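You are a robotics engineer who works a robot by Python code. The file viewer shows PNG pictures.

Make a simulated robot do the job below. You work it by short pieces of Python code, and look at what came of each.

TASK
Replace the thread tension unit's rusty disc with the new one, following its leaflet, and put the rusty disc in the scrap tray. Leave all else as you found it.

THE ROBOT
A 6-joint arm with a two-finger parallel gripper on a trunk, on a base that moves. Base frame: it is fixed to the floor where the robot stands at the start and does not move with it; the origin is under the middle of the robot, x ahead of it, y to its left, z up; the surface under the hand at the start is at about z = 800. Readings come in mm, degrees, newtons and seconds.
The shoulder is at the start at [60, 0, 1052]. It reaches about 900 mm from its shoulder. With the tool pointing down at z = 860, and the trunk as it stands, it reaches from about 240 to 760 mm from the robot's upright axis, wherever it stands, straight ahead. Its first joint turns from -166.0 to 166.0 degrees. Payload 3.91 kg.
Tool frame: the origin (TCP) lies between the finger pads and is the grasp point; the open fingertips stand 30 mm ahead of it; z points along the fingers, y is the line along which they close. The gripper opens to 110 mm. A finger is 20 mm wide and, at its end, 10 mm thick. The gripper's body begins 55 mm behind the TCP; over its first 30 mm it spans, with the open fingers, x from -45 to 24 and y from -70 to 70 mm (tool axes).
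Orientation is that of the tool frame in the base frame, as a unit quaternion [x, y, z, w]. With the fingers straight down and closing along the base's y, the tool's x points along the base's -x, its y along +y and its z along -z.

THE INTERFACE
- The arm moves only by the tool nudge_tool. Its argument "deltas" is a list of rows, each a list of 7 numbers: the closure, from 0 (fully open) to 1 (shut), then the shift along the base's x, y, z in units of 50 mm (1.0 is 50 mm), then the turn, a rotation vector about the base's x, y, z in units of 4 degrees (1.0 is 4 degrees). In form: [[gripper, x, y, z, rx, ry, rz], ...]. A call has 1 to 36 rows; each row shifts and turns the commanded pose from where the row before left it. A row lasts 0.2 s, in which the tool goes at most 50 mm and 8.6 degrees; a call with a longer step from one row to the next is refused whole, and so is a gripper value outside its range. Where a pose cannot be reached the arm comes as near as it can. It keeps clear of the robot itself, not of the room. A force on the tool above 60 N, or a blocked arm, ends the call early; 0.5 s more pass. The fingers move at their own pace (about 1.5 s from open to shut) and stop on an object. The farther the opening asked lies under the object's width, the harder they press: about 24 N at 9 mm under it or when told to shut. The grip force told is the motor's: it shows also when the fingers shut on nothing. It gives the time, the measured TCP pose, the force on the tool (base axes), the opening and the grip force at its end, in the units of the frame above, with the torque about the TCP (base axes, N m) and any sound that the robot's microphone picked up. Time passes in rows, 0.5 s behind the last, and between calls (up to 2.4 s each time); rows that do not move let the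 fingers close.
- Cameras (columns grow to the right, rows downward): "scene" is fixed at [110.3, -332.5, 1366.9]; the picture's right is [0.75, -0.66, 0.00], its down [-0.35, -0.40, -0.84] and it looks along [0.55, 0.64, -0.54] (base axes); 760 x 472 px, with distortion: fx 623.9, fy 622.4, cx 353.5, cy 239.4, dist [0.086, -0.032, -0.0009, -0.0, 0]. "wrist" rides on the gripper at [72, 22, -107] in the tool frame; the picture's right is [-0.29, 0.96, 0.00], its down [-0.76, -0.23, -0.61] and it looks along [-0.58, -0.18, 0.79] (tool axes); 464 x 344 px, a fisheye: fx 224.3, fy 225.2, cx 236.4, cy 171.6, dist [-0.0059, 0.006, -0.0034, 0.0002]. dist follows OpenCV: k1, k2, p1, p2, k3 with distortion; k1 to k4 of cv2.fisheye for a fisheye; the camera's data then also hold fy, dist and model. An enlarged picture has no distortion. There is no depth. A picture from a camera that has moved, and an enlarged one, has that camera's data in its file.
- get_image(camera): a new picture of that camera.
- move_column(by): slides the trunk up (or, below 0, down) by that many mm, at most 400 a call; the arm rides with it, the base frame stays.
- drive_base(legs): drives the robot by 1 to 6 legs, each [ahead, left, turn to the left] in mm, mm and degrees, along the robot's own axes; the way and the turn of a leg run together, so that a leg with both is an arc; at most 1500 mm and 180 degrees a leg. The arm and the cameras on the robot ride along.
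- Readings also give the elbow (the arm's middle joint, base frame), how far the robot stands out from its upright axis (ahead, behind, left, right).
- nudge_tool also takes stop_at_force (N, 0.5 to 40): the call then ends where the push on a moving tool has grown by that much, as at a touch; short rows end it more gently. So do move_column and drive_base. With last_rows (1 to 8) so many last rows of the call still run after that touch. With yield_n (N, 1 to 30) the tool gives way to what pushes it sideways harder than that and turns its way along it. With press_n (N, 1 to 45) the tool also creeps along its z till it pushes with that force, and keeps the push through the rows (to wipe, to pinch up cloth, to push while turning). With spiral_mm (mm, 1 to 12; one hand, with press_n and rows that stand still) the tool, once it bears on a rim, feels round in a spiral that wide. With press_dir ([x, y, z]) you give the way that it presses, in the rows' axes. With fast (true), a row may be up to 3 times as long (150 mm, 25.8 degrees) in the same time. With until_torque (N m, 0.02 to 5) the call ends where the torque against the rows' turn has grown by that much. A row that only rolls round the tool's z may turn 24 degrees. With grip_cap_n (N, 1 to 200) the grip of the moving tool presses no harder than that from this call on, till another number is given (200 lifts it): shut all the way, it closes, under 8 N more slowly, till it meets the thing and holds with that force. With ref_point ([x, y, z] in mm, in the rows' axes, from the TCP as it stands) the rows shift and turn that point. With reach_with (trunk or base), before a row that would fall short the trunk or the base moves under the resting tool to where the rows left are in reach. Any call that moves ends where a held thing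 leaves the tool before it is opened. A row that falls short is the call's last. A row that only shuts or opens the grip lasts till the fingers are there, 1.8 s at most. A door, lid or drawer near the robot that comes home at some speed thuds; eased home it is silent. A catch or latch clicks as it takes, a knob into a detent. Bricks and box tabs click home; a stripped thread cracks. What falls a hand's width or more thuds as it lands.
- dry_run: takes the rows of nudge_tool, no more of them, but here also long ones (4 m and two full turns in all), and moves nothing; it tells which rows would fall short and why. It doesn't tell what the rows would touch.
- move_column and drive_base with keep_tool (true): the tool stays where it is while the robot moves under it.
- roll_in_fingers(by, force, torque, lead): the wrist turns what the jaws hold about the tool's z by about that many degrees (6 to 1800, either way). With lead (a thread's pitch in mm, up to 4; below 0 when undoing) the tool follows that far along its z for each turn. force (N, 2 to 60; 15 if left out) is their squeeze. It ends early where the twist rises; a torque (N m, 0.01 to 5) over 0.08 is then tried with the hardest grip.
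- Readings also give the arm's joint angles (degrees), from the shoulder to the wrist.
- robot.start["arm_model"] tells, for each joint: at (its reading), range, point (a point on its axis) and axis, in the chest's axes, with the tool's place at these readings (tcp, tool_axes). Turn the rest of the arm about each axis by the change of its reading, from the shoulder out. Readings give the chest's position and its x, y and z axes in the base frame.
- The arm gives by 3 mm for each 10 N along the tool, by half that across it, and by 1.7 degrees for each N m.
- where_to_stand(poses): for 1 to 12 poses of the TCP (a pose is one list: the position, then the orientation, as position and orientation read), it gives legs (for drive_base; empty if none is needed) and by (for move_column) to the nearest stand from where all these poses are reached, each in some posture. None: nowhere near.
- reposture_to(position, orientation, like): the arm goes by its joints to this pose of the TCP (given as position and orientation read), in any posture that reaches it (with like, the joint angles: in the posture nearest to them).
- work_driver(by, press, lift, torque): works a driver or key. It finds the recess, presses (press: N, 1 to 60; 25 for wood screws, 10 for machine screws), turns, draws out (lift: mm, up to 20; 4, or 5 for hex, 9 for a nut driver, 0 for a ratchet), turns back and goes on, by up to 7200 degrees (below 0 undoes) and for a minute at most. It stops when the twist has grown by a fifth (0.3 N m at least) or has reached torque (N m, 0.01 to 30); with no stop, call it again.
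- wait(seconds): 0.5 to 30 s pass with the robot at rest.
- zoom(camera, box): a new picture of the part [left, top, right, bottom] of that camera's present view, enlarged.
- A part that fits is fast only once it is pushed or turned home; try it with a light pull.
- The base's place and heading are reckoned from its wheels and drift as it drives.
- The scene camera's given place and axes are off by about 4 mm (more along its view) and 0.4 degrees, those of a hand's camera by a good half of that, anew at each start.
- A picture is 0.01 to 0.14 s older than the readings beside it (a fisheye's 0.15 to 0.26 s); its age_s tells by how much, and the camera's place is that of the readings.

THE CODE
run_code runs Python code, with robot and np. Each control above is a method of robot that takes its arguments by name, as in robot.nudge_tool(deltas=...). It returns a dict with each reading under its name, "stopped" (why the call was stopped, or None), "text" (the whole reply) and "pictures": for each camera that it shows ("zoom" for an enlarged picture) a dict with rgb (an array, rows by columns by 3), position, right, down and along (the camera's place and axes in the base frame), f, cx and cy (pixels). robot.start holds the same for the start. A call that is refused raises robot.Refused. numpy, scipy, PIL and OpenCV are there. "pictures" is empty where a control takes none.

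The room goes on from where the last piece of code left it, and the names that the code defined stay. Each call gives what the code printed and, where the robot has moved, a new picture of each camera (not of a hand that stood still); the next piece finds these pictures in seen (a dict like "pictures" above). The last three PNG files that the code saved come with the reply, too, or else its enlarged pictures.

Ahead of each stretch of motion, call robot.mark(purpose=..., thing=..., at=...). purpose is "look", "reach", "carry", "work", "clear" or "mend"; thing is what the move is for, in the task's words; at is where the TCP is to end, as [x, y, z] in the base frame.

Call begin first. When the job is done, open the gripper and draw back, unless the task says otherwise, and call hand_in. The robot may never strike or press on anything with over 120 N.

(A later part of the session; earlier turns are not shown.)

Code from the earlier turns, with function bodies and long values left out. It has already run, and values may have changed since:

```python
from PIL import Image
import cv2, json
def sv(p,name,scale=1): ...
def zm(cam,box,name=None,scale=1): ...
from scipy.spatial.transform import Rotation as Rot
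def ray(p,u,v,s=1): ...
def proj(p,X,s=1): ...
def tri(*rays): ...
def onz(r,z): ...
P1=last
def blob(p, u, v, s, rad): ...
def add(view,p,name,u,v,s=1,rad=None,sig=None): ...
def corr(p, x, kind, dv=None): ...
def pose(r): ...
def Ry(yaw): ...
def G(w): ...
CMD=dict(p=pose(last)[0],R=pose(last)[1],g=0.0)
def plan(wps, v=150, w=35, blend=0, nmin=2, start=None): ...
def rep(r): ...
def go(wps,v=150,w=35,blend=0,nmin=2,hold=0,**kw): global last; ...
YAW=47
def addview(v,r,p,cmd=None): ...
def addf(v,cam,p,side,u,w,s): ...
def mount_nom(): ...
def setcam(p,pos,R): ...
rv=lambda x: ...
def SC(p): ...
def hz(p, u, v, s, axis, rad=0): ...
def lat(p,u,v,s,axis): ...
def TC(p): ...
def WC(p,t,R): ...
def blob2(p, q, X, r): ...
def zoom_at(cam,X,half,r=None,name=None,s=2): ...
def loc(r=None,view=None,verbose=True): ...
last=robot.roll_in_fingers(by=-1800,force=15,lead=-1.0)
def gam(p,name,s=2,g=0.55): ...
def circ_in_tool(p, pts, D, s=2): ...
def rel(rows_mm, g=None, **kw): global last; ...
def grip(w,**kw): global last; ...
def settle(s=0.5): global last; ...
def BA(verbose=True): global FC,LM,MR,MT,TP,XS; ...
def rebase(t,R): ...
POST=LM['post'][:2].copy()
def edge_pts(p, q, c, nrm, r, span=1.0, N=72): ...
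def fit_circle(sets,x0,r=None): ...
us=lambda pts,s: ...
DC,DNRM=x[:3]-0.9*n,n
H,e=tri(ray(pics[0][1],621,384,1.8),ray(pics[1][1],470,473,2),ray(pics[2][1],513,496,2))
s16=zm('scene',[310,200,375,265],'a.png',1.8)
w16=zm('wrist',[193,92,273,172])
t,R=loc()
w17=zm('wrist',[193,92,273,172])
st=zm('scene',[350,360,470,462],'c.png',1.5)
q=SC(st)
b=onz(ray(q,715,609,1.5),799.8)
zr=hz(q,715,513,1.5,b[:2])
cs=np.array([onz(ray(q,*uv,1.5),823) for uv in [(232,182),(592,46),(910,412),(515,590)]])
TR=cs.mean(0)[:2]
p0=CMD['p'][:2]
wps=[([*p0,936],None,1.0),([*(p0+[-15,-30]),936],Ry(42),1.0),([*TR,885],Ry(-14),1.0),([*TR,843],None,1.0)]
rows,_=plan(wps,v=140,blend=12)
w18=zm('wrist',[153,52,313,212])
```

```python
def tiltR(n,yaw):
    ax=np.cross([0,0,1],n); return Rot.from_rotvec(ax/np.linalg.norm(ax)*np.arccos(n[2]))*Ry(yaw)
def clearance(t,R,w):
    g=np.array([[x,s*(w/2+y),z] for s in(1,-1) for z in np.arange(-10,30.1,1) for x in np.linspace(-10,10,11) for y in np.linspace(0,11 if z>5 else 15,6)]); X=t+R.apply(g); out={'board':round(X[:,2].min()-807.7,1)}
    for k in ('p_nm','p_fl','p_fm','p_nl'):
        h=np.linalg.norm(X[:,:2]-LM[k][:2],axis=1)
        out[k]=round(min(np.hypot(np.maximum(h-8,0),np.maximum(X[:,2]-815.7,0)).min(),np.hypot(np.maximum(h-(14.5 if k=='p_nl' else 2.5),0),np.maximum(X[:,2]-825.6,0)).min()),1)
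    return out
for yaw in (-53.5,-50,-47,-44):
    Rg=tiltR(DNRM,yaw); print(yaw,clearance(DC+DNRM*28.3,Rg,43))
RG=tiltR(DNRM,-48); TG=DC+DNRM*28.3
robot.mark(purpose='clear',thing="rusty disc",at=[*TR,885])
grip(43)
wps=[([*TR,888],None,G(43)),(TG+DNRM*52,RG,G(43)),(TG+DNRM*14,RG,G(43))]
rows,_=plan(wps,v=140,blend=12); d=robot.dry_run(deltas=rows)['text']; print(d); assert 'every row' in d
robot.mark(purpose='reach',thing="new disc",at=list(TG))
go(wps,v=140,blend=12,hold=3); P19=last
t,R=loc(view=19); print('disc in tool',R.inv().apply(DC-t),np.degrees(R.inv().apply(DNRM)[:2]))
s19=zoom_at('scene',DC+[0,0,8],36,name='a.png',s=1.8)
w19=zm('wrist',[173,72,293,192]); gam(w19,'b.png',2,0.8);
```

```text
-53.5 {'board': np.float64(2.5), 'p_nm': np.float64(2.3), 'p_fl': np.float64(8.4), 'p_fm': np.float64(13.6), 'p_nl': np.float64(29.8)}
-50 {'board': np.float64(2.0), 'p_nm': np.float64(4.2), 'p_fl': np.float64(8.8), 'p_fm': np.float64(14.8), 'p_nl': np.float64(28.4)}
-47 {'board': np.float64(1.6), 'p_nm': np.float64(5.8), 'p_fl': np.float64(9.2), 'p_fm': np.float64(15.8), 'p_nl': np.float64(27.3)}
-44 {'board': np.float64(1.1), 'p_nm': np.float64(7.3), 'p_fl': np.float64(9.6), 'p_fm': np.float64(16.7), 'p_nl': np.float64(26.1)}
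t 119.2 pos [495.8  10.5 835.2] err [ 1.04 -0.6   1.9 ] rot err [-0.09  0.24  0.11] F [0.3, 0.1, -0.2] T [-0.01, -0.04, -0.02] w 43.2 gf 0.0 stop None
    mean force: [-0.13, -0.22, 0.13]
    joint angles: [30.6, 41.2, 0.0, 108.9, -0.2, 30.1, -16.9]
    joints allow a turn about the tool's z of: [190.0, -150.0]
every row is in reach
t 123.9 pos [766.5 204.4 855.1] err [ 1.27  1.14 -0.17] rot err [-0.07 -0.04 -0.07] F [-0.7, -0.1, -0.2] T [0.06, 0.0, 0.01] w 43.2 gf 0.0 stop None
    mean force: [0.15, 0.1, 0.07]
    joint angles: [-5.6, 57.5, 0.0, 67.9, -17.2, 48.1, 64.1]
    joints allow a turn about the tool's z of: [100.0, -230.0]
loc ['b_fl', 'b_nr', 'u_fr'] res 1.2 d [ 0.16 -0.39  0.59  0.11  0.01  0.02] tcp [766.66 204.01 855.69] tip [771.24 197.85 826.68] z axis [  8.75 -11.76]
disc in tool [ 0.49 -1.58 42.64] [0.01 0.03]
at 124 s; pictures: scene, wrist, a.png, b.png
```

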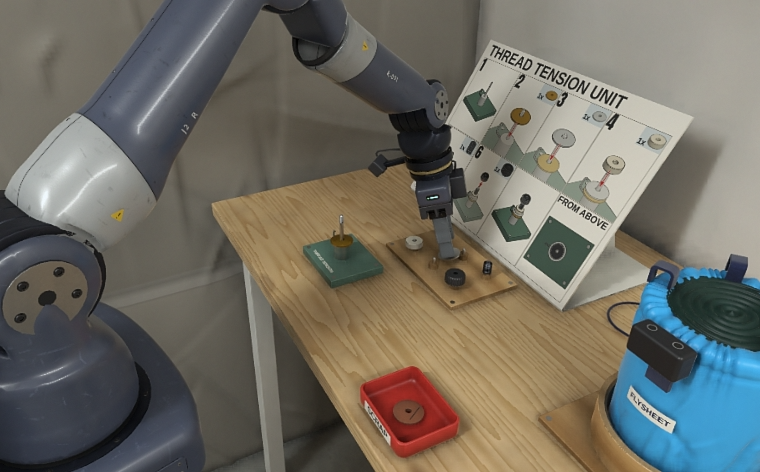

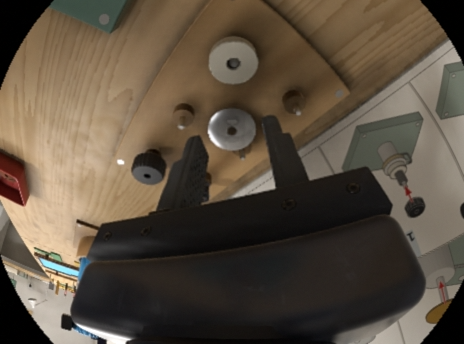

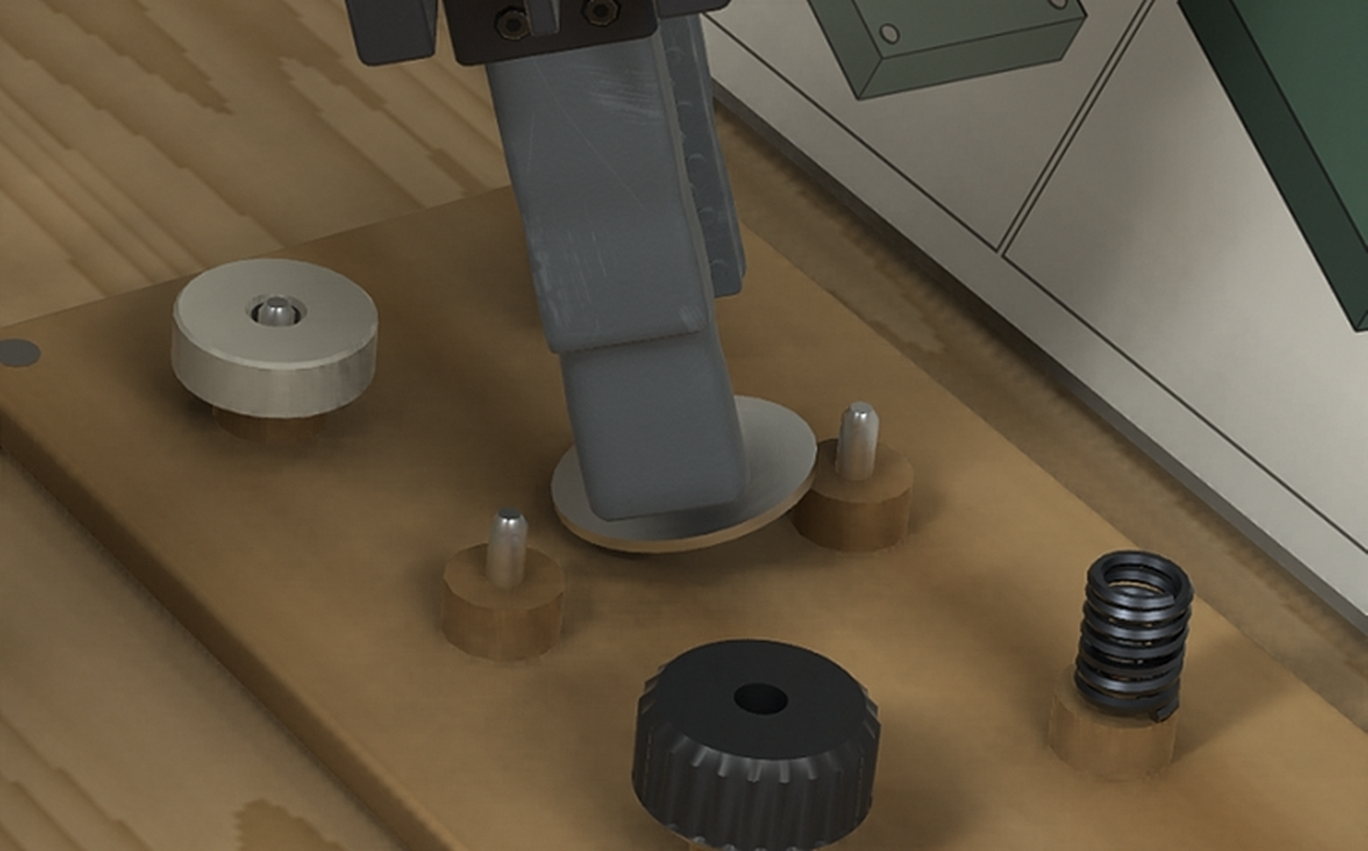

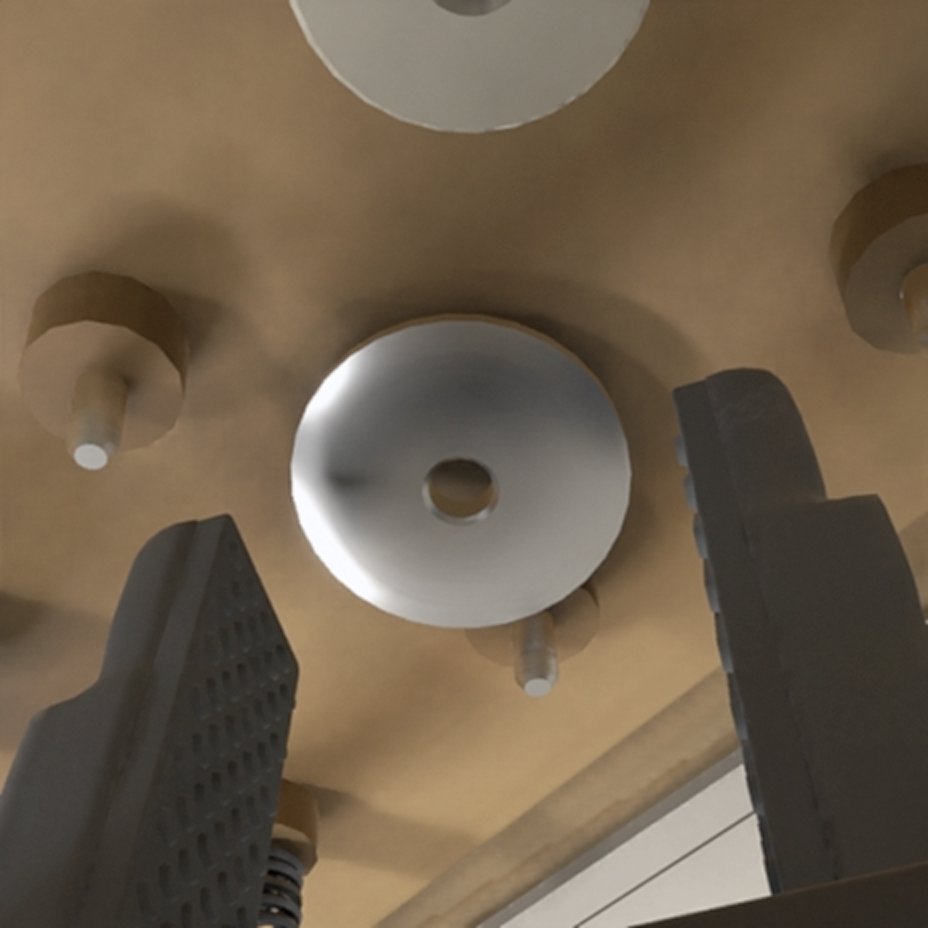

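```python
q=WC(w19,t,R); print(proj(q,[H,LM['p_nm'],LM['p_fm']],2),'seen (460,491),(91,456),(538,686)')
print('far corner',proj(SC(s19),t+R.apply([-9.7,22.5,30]),1.8),'seen ~(741,293)')
dd=R.inv().apply(DC-t)-[0,0,28.3]; latv=R.apply([dd[0],dd[1],0]); ax=R.apply([0,0,1]); print(dd)
fr=np.array([1.5,3,3.5,3,1.8,1,0.5]); fr=fr/fr.sum()*dd[2]
rows=[ax*a+latv*b for a,b in zip(fr,[.5,.4,.1,0,0,0,0])]+[np.zeros(3)]*2
rel(rows,stop_at_force=3); P20=last
t,R=loc(); print('disc in tool',R.inv().apply(DC-t),np.degrees(R.inv().apply(DNRM)[:2]),clearance(t,R,43))
s20=zoom_at('scene',DC+[0,0,8],36,name='a.png',s=1.8)
w20=zm('wrist',[173,72,293,192]); gam(w20,'b.png',2,0.8);
print(proj(WC(w20,t,R),[H,LM['p_nm'],LM['p_fm']],2),proj(SC(s20),t+R.apply([-9.7,22.5,30]),1.8))
```

```text
[[458.78 492.92]
 [ 88.44 456.14]
 [534.54 686.71]] seen (460,491),(91,456),(538,686)
far corner [[742.29 290.89]] seen ~(741,293)
[ 0.49 -1.58 14.34]
t 125.9 pos [767.3 199.6 841.4] err [ 1.37 -0.01  0.09] rot err [-0.07 -0.04 -0.07] F [0.3, -0.1, 0.1] T [0.0, 0.0, 0.01] w 43.2 gf 0.0 stop None
    mean force: [-0.3, 0.34, -0.16]
    joint angles: [-5.1, 59.0, 0.0, 67.6, -17.5, 46.7, 64.1]
    joints allow a turn about the tool's z of: [100.0, -230.0]
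loc ['b_fl', 'b_nr', 'u_fr'] res 1.2 d [ 0.35  0.17  0.86  0.13 -0.02  0.02] tcp [767.65 199.77 842.26] tip [772.25 193.62 813.26] z axis [  8.78 -11.74]
disc in tool [ 0.75  0.18 28.64] [-0.    0.07] {'board': np.float64(2.3), 'p_nm': np.float64(6.0), 'p_fl': np.float64(9.2), 'p_fm': np.float64(15.0), 'p_nl': np.float64(28.4)}
[[472.81 552.53]
 [ 73.1  520.41]
 [552.88 755.38]] [[762.07 383.29]]
at 126 s; pictures: scene, wrist, a.png, b.png
```

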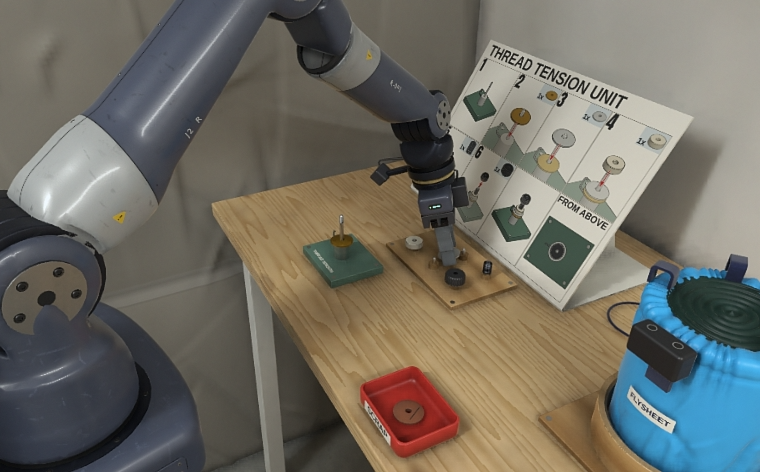

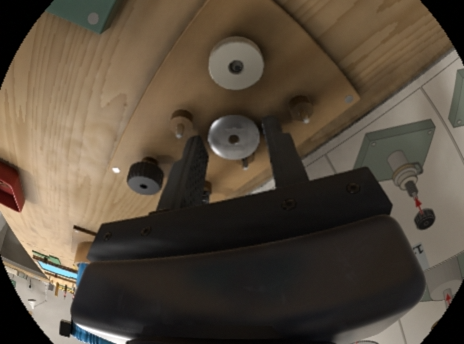

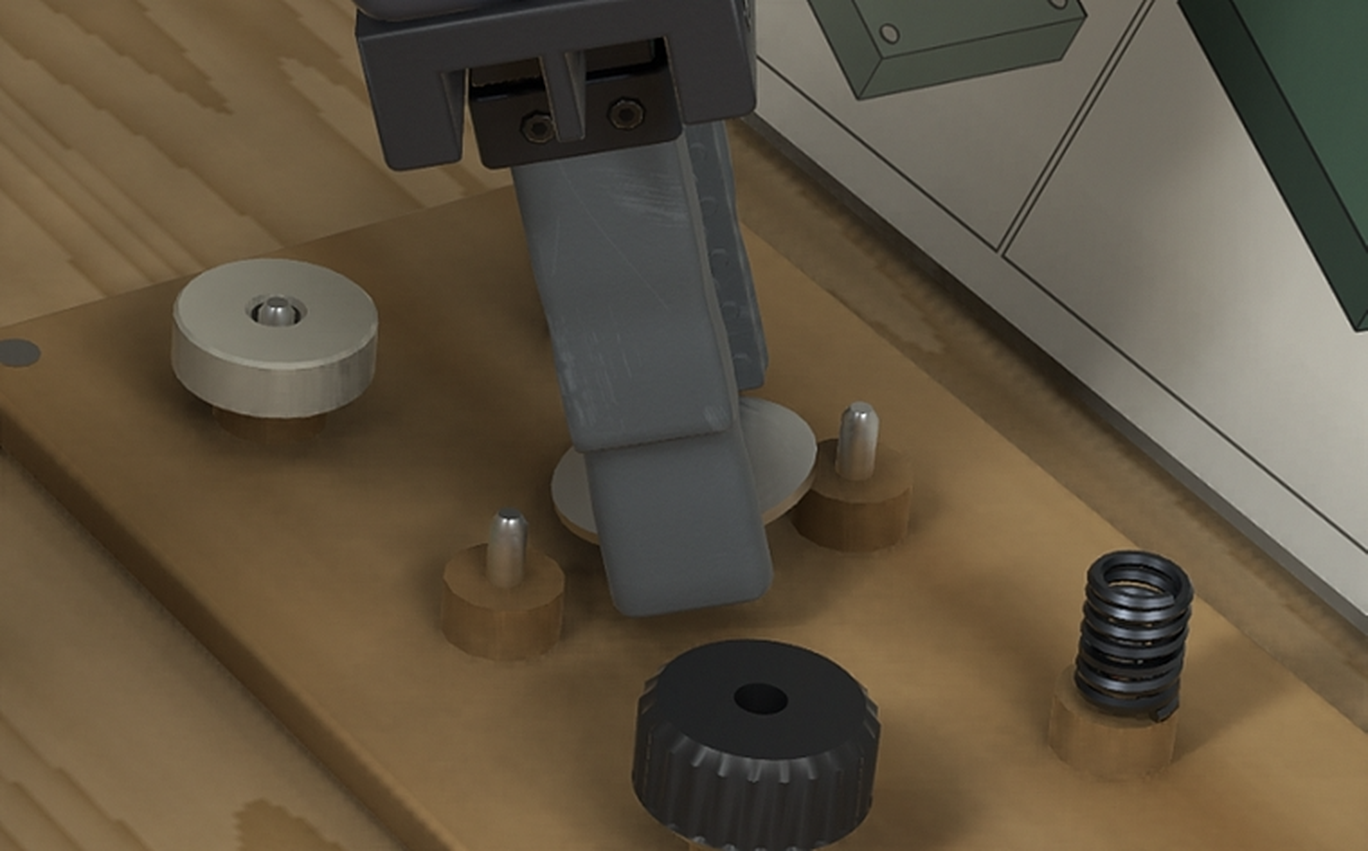

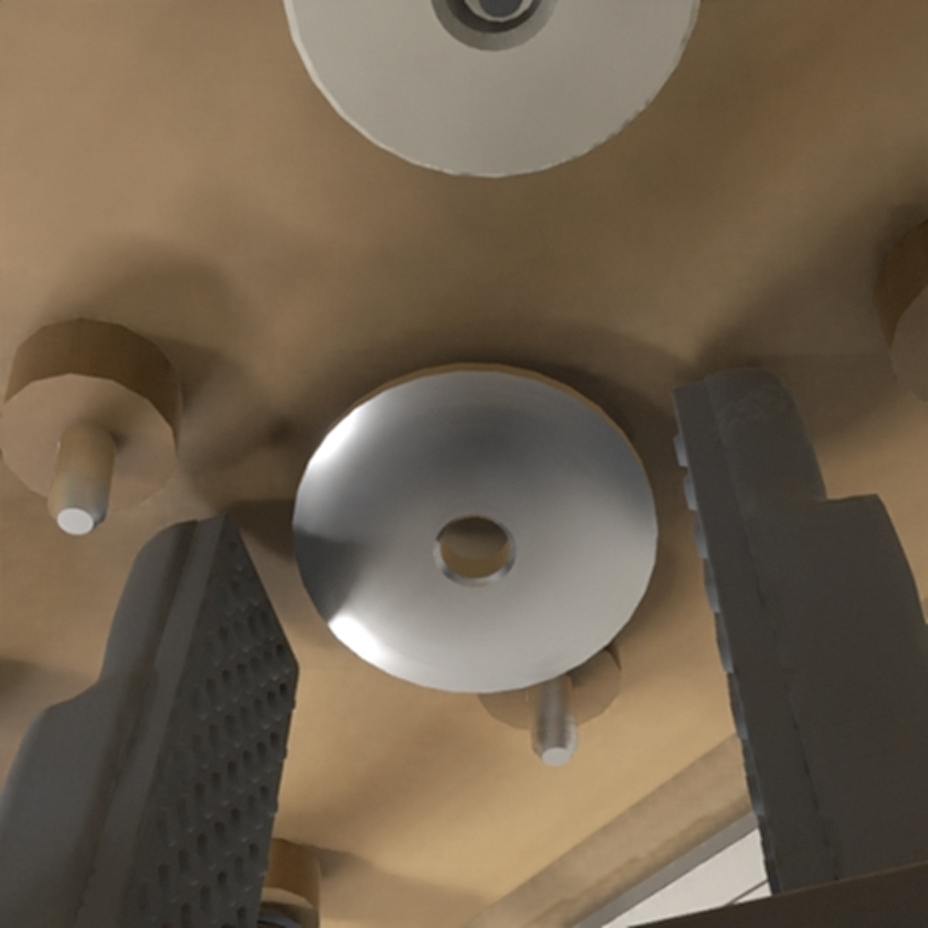

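```python
grip(0,grip_cap_n=12); settle()
w21=zm('wrist',[193,92,273,172]); gam(w21,'b.png',2,0.8);
s21=zoom_at('scene',DC+[0,0,8],36,name='a.png',s=1.8)
```

```text
t 126.9 pos [766.9 199.8 841.5] err [0.97 0.19 0.19] rot err [-0.08  0.21 -0.09] F [-0.4, -0.5, 0.5] T [-0.02, -0.01, 0.02] w 34.9 gf 11.3 stop None
    mean force: [0.03, 0.16, 0.11]
    joint angles: [-5.2, 59.0, 0.0, 67.5, -17.5, 47.0, 64.1]
    joints allow a turn about the tool's z of: [100.0, -230.0]
t 127.4 pos [767.  199.8 841.5] err [1.07 0.19 0.19] rot err [-0.08  0.21 -0.09] F [0.7, -0.2, -0.3] T [-0.02, -0.04, 0.01] w 34.9 gf 11.1 stop None
    mean force: [-0.02, -0.18, 0.24]
    joint angles: [-5.2, 59.0, 0.0, 67.5, -17.5, 47.0, 64.1]
at 127 s; pictures: scene, wrist, b.png, a.png
```

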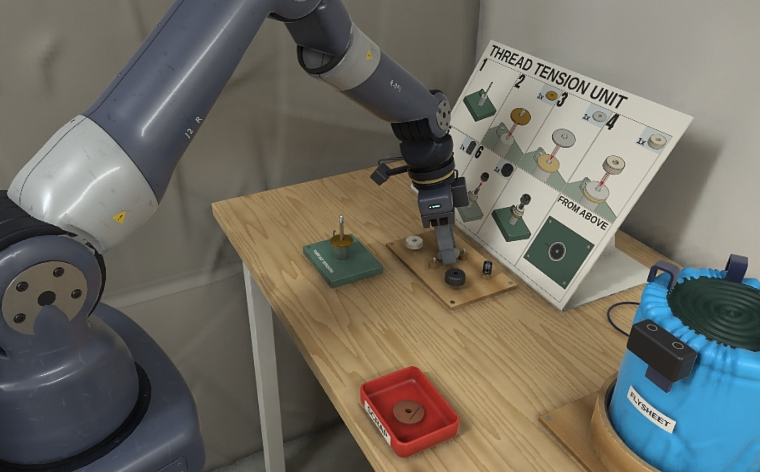

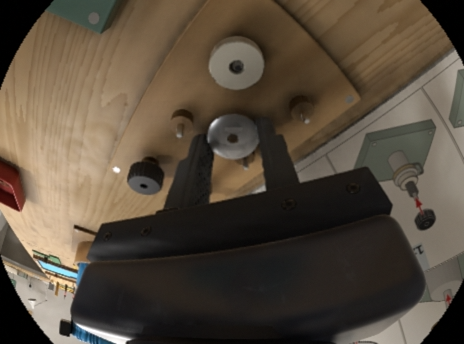

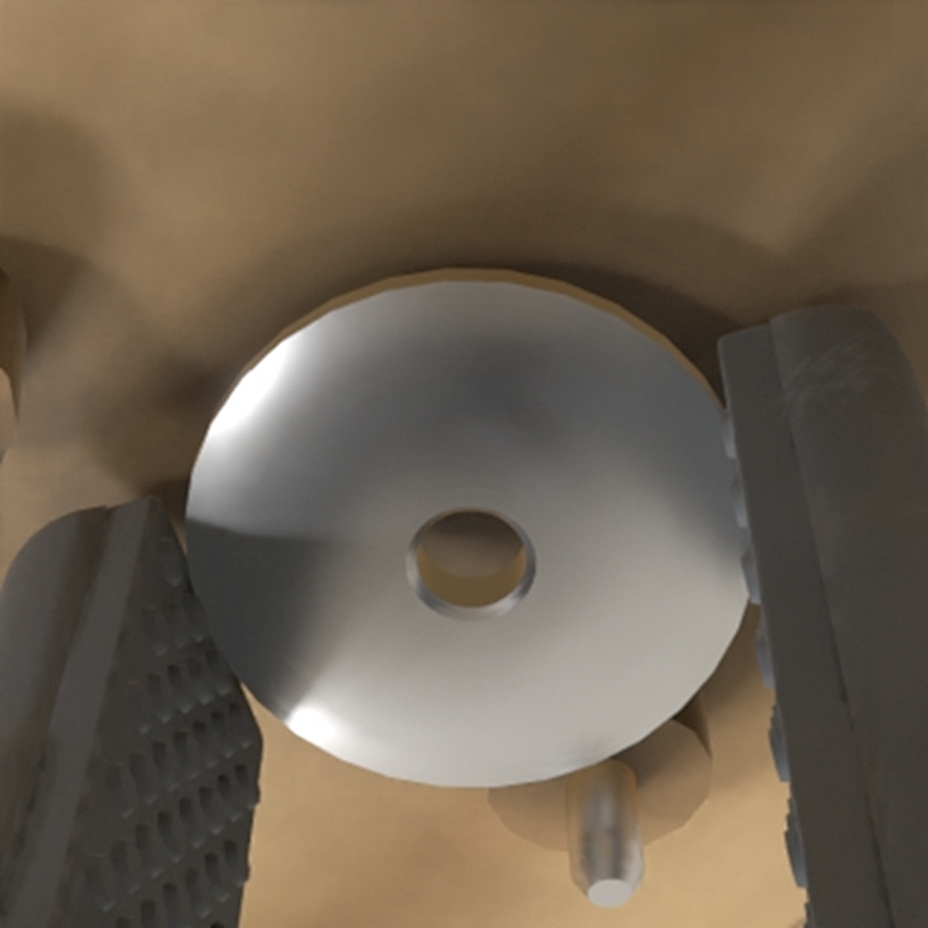

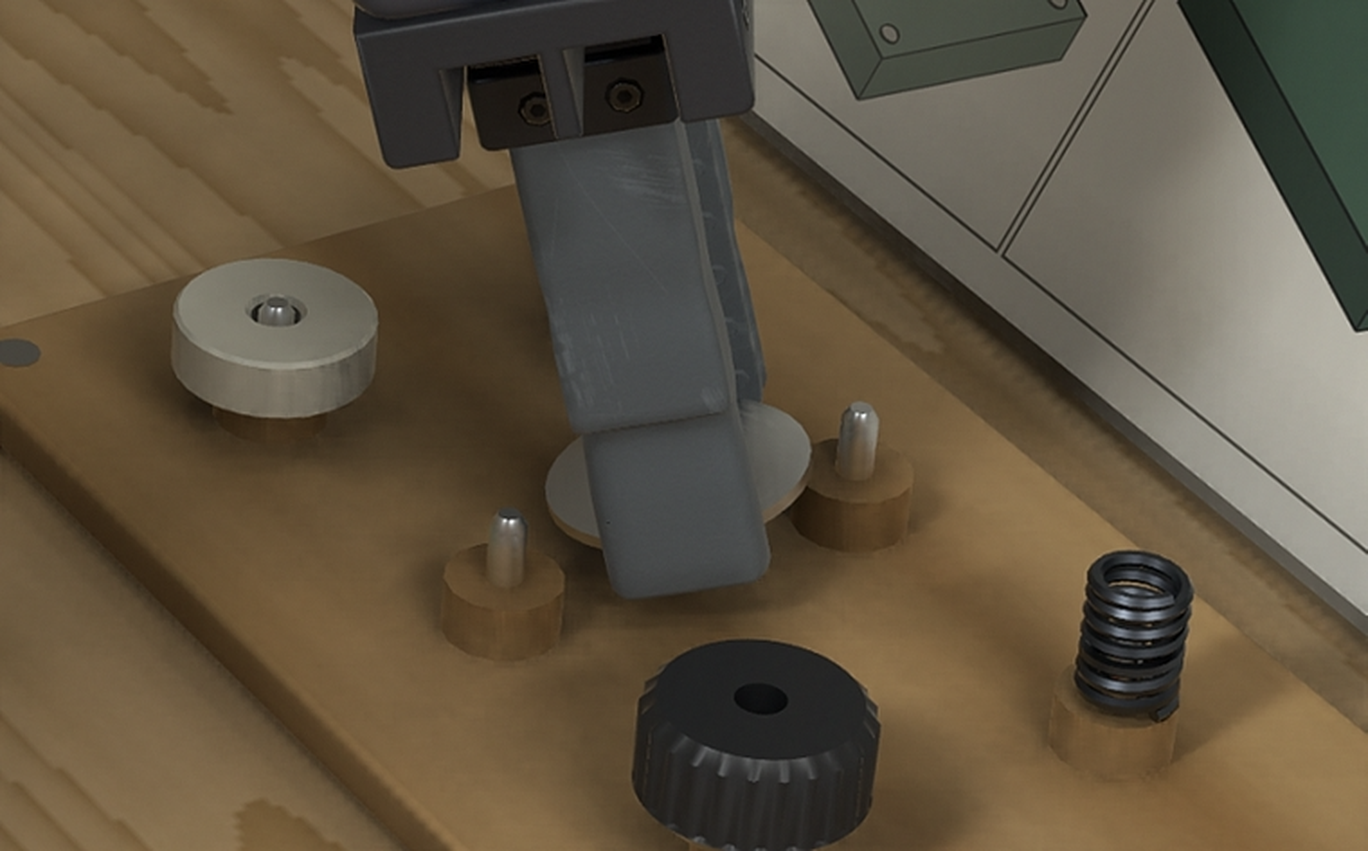

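```python
tgt=POST+[0.95,1.0]-np.array([0.8,0.0])
wps=[(CMD['p']+DNRM*35,None,1.0),([*(tgt+[25,-20]),942],Ry(35),1.0),([*tgt,942],Ry(YAW),1.0),([*tgt,924],None,1.0)]
rows,_=plan(wps,v=90,w=36,blend=10); print(len(rows),np.linalg.norm(np.array(rows)[:,4:],axis=1).max()*4)
robot.mark(purpose='carry',thing="new disc",at=[*POST,876])
go(wps,v=90,w=36,blend=10,hold=3); P22=last
t,R=loc(view=22); print('post in tool',R.inv().apply(LM['post']-t))
s22=zm('scene',[310,190,375,255],'a.png',1.8)
w22=zm('wrist',[193,92,273,172]); gam(w22,'b.png',2,0.8);
```

```text
19 6.94613420778743
t 131.9 pos [642.1 305.5 924.9] err [1.51 1.36 0.9 ] rot err [0.16 0.2  0.13] F [1.0, -0.3, -0.1] T [-0.05, 0.01, -0.01] w 34.9 gf 11.0 stop None
    mean force: [0.4, -0.41, -0.14]
    joint angles: [-13.7, 39.9, 0.0, 85.7, 0.2, 54.5, -33.8]
    joints allow a turn about the tool's z of: [200.0, -130.0]
loc ['b_fl', 'b_fr', 'b_nl', 'b_nr', 'u_fr', 'u_nl', 'u_nr'] res 0.6 d [ 0.81 -0.53  0.59 -0.06 -0.02 -0.01] tcp [642.91 304.97 925.49] tip [642.82 305.03 895.49] z axis [-0.17  0.1 ]
post in tool [ 3.    0.44 37.32]
at 132 s; pictures: scene, wrist, a.png, b.png
```

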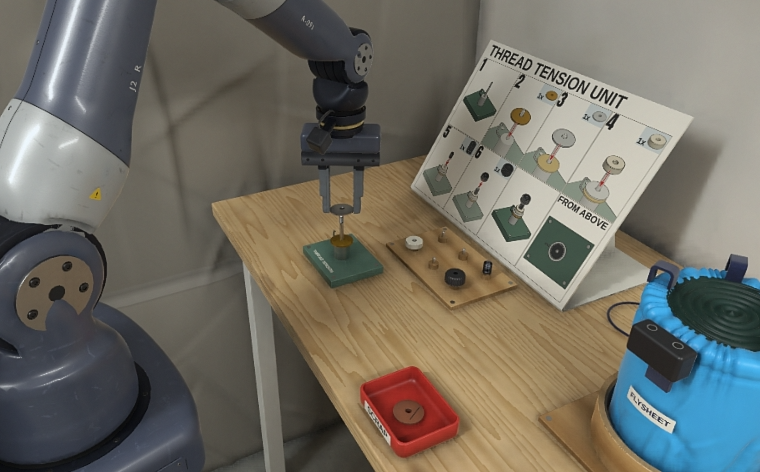

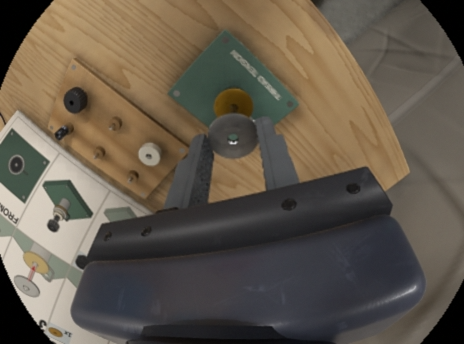

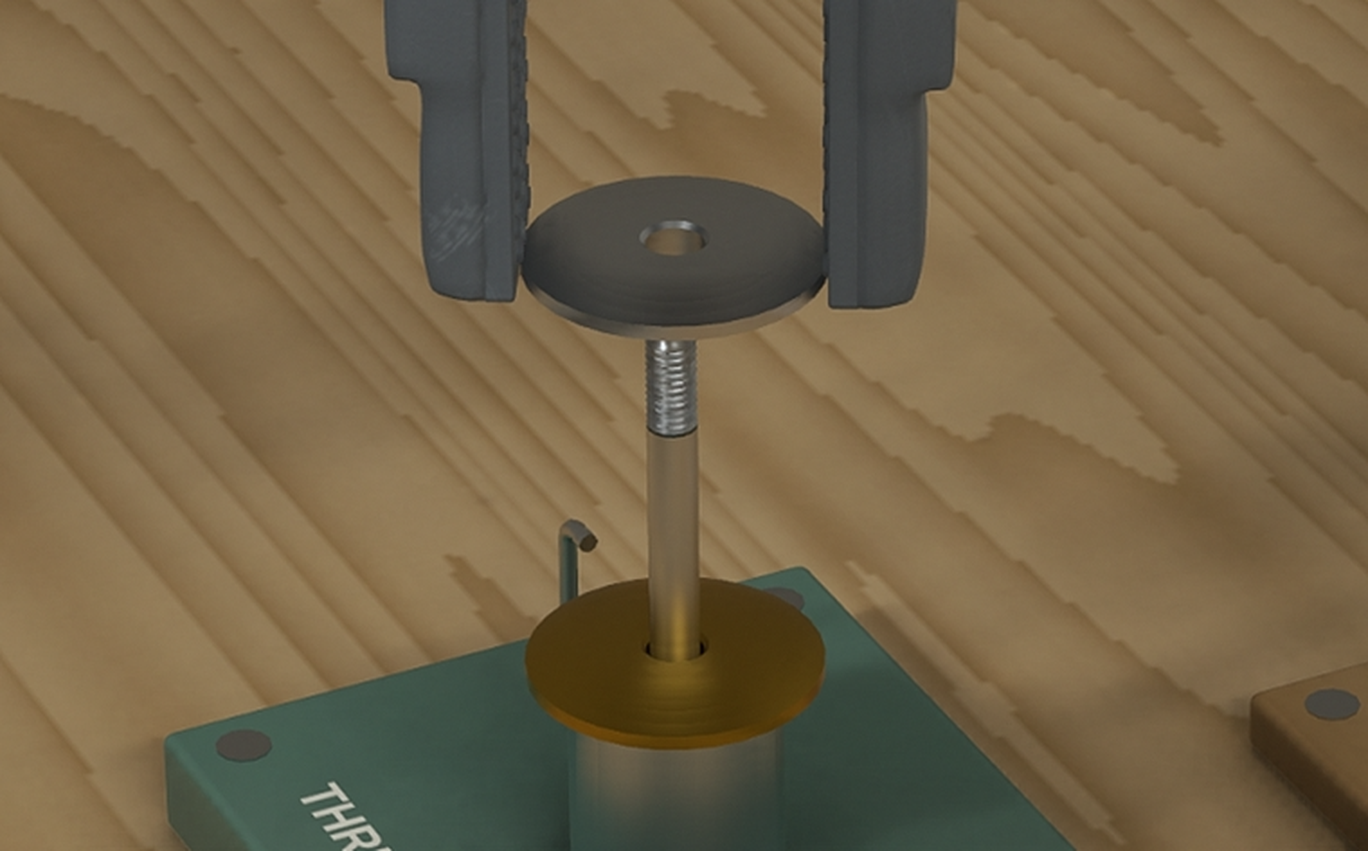

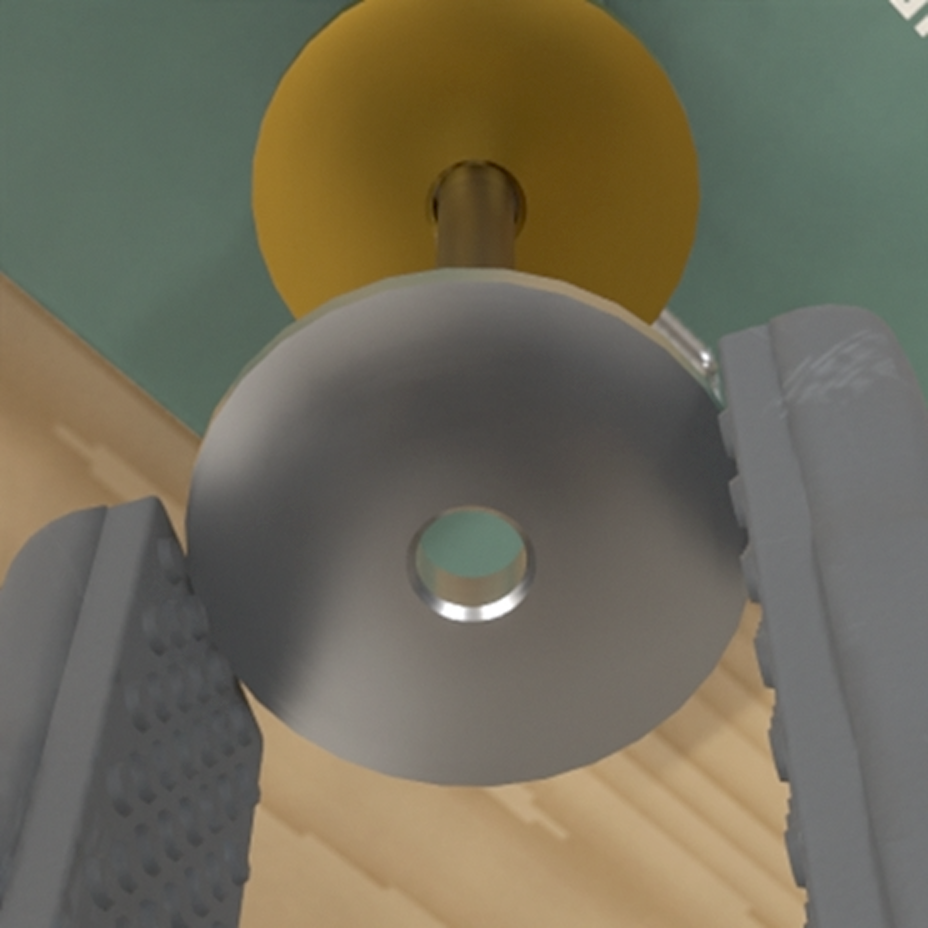

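```python
addf(22,'S',s22,1,515,301,1.8); addf(22,'S',s22,-1,830,307,1.8); addf(22,'W',w22,1,718,339,2); addf(22,'W',w22,-1,157,496,2)
BA(False); t,R=TP[22]; POST=LM['post'][:2].copy()
X,e=tri(ray(SC(s22),675.5,237,1.8),ray(WC(w22,t,R),471.5,564,2)); print('hole',X,e,'in tool',R.inv().apply(X-t),'post',LM['post'],'shift',LM['post']-X)
sets=[(SC(s22),us([(675,176),(675,326),(523,250),(826,252)],1.8)),(WC(w22,t,R),us([(187,530),(470,280),(470,786),(744,600)],2))]
print(fit_circle(sets,[*POST,898,0,0,18],r=18))
```

```text
cost 156 330 XS [ 1.98 -1.67  3.71  0.05 -0.08 -0.07] MT [  73.78   23.87 -110.12] FC [ 9.7   0.89 30.  ]
hole [641.9  304.11 899.52] [0.1, 0.1] in tool [ 1.41 -0.03 25.93] post [640.45 303.37 888.13] shift [ -1.45  -0.75 -11.39]
(array([641.84, 304.27, 897.78,  -0.05,   0.05,  18.  ]), array([-0.05,  0.05,  1.  ]), np.float64(0.04736903265547454))
at 132 s; pictures: none, as the robot has not moved
```

```python
c0=X-[0,0,1.72]; n0=np.array([0,0,1.])
qa,qb=SC(s22),WC(w21,t,R)
ea=edge_pts(s22,qa,c0,n0,18,span=1.0); eb=edge_pts(w21,qb,c0,n0,18,span=0.8)
x,n,e=fit_circle([(qa,ea),(qb,eb)],[*c0,0,0,18]); print(len(ea),len(eb),x,np.degrees(n[:2]),e)
im=gam(s22,None,2,0.8)
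th=np.linspace(0,2*np.pi,60)
for u,v in proj(qa,c0+18*np.stack([np.cos(th),np.sin(th),0*th],1),2): cv2.circle(im,(int(round(u)),int(round(v))),1,(0,255,0),-1)
Image.fromarray(im[150:450,500:1000]).resize((1250,750),Image.LANCZOS).save('a.png')
```

```text
50 57 [641.93 304.22 897.77   0.02   0.02  18.22] [1.14 1.2 ] 0.11244487011279425
at 132 s; pictures: a.png
```

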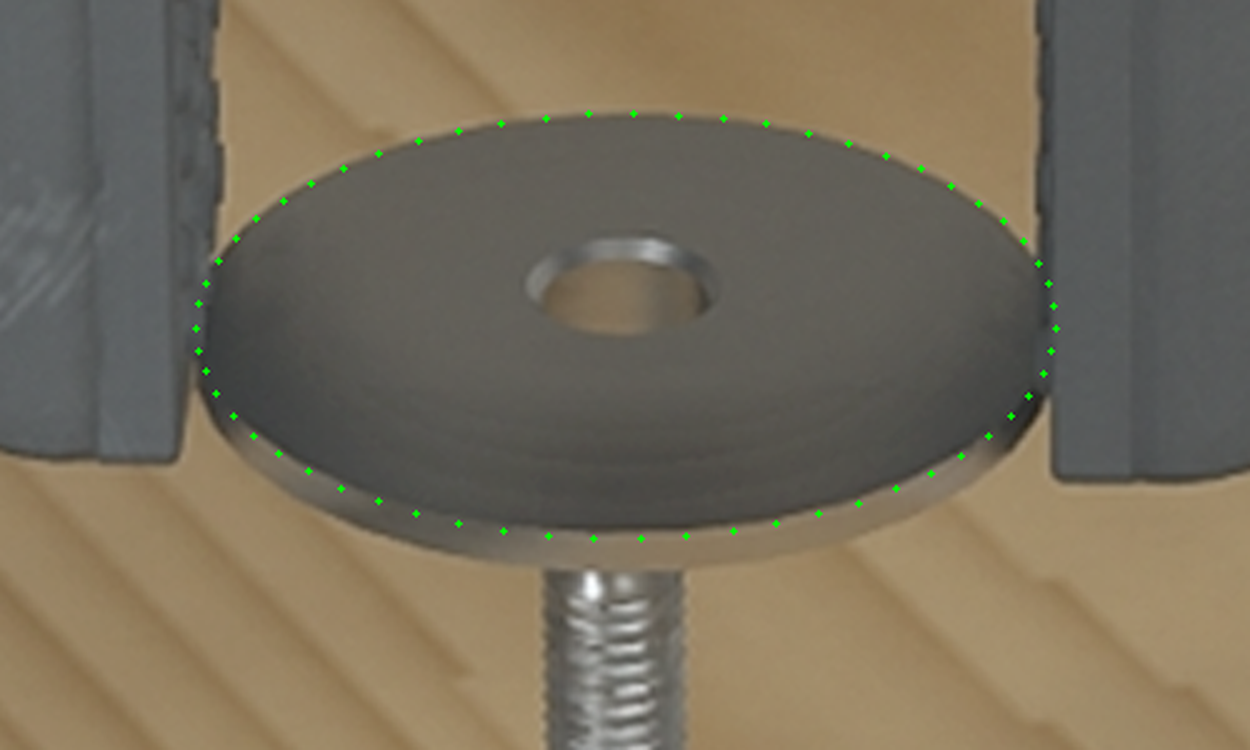

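```python
HOLE_T=R.inv().apply(X-t)
rel([[-0.8,-0.4,-1.5],[-0.55,-0.3,-2],[-0.1,-0.05,-1],[0,0,0],[0,0,0]],stop_at_force=3)
t,R=loc(); print('shift',LM['post']-(t+R.apply(HOLE_T+[0,0,5])))
s23=zm('scene',[310,190,375,255],'a.png',1.8); print(proj(SC(s23),[t+R.apply(HOLE_T),[*POST,(t+R.apply(HOLE_T))[2]]],1.8))
```

```text
t 133.1 pos [640.5 305.1 919.5] err [1.36 1.71 0.  ] rot err [0.16 0.2  0.13] F [0.5, -0.2, -0.3] T [0.01, -0.01, -0.01] w 34.9 gf 11.1 stop None
    mean force: [-0.29, -0.31, -0.25]
    joint angles: [-13.7, 40.2, 0.0, 86.2, 0.2, 53.6, -33.9]
    joints allow a turn about the tool's z of: [200.0, -140.0]
loc ['b_fl', 'b_fr', 'b_nl', 'b_nr', 'u_fr', 'u_nl', 'u_nr'] res 0.8 d [ 0.83 -0.66  0.84 -0.07 -0.05 -0.06] tcp [641.33 304.44 920.34] tip [641.26 304.49 890.34] z axis [-0.15  0.09]
shift [ 0.13 -0.07 -1.28]
[[668.7  282.62]
 [669.81 282.5 ]]
at 133 s; pictures: scene, wrist, a.png
```

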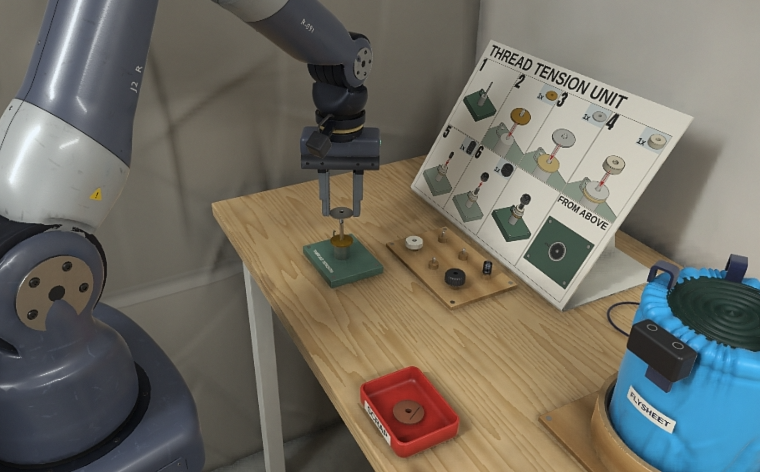

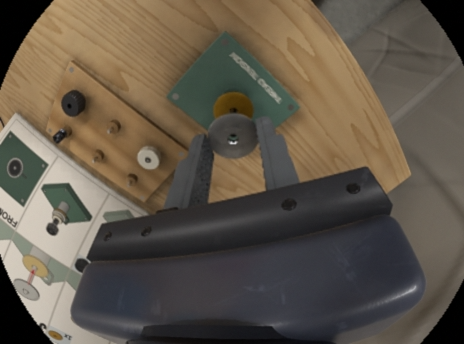

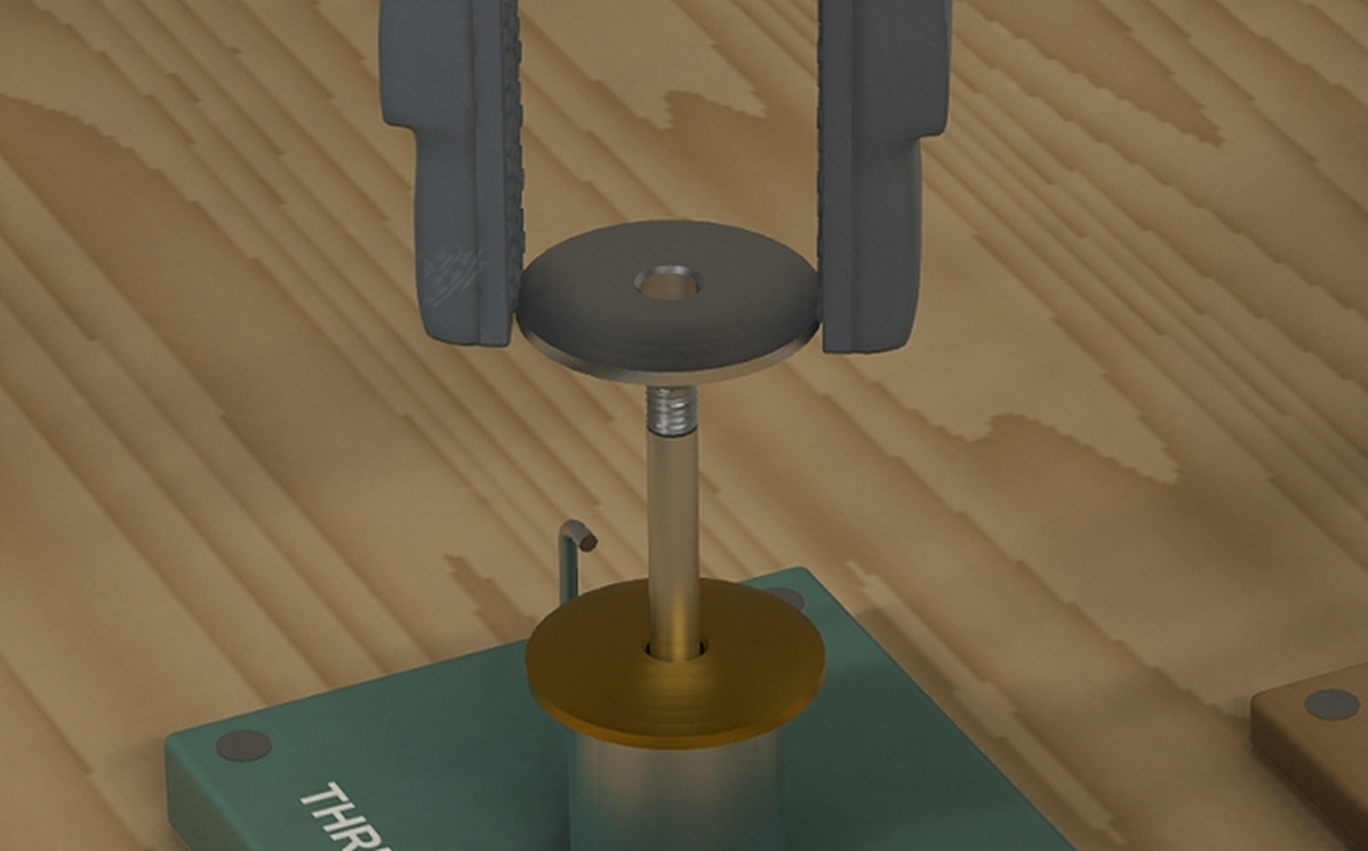

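```python
st_=[1.2,1.3,1.5,2,3,4,4.5,4.5,4.5,4.5,4,3.2,2.4,1.6,1.2,0.8,0.6]; print(sum(st_))
rel([[0,0,-a] for a in st_]+[[0,0,0]]*2,stop_at_force=2.5)
t,R=loc(); print('hole top',t+R.apply(HOLE_T))
s24=zm('scene',[310,200,375,265],'a.png',1.8)
w24=zm('wrist',[193,92,273,172]); gam(w24,'b.png',2,0.8);
```

```text
44.8
t 136.1 pos [642.5 303.6 886.6] err [ 3.36  0.21 11.9 ] rot err [0.16 0.2  0.13] F [-0.1, -0.7, 0.8] T [0.01, 0.03, 0.01] w 34.8 gf 10.8 stop stopped in row 12: the force on the tool changed by as much as was asked; the commanded pose now lies on the row's line, as far along as the tool got
    joint angles: [-13.6, 43.9, 0.0, 87.0, 0.3, 49.2, -34.0]
    joints allow a turn about the tool's z of: [200.0, -130.0]
    stopped in row 12: the force on the tool changed by as much as was asked; the commanded pose now lies on the row's line, as far along as the tool got
loc ['b_fl', 'b_fr', 'b_nr', 'u_fr', 'u_nl', 'u_nr'] res 0.3 d [-0.67  0.23  0.56 -0.04 -0.06 -0.04] tcp [641.83 303.83 887.16] tip [641.76 303.9  857.16] z axis [-0.14  0.12]
hole top [640.83 302.83 861.23]
at 136 s; pictures: scene, wrist, a.png, b.png
```

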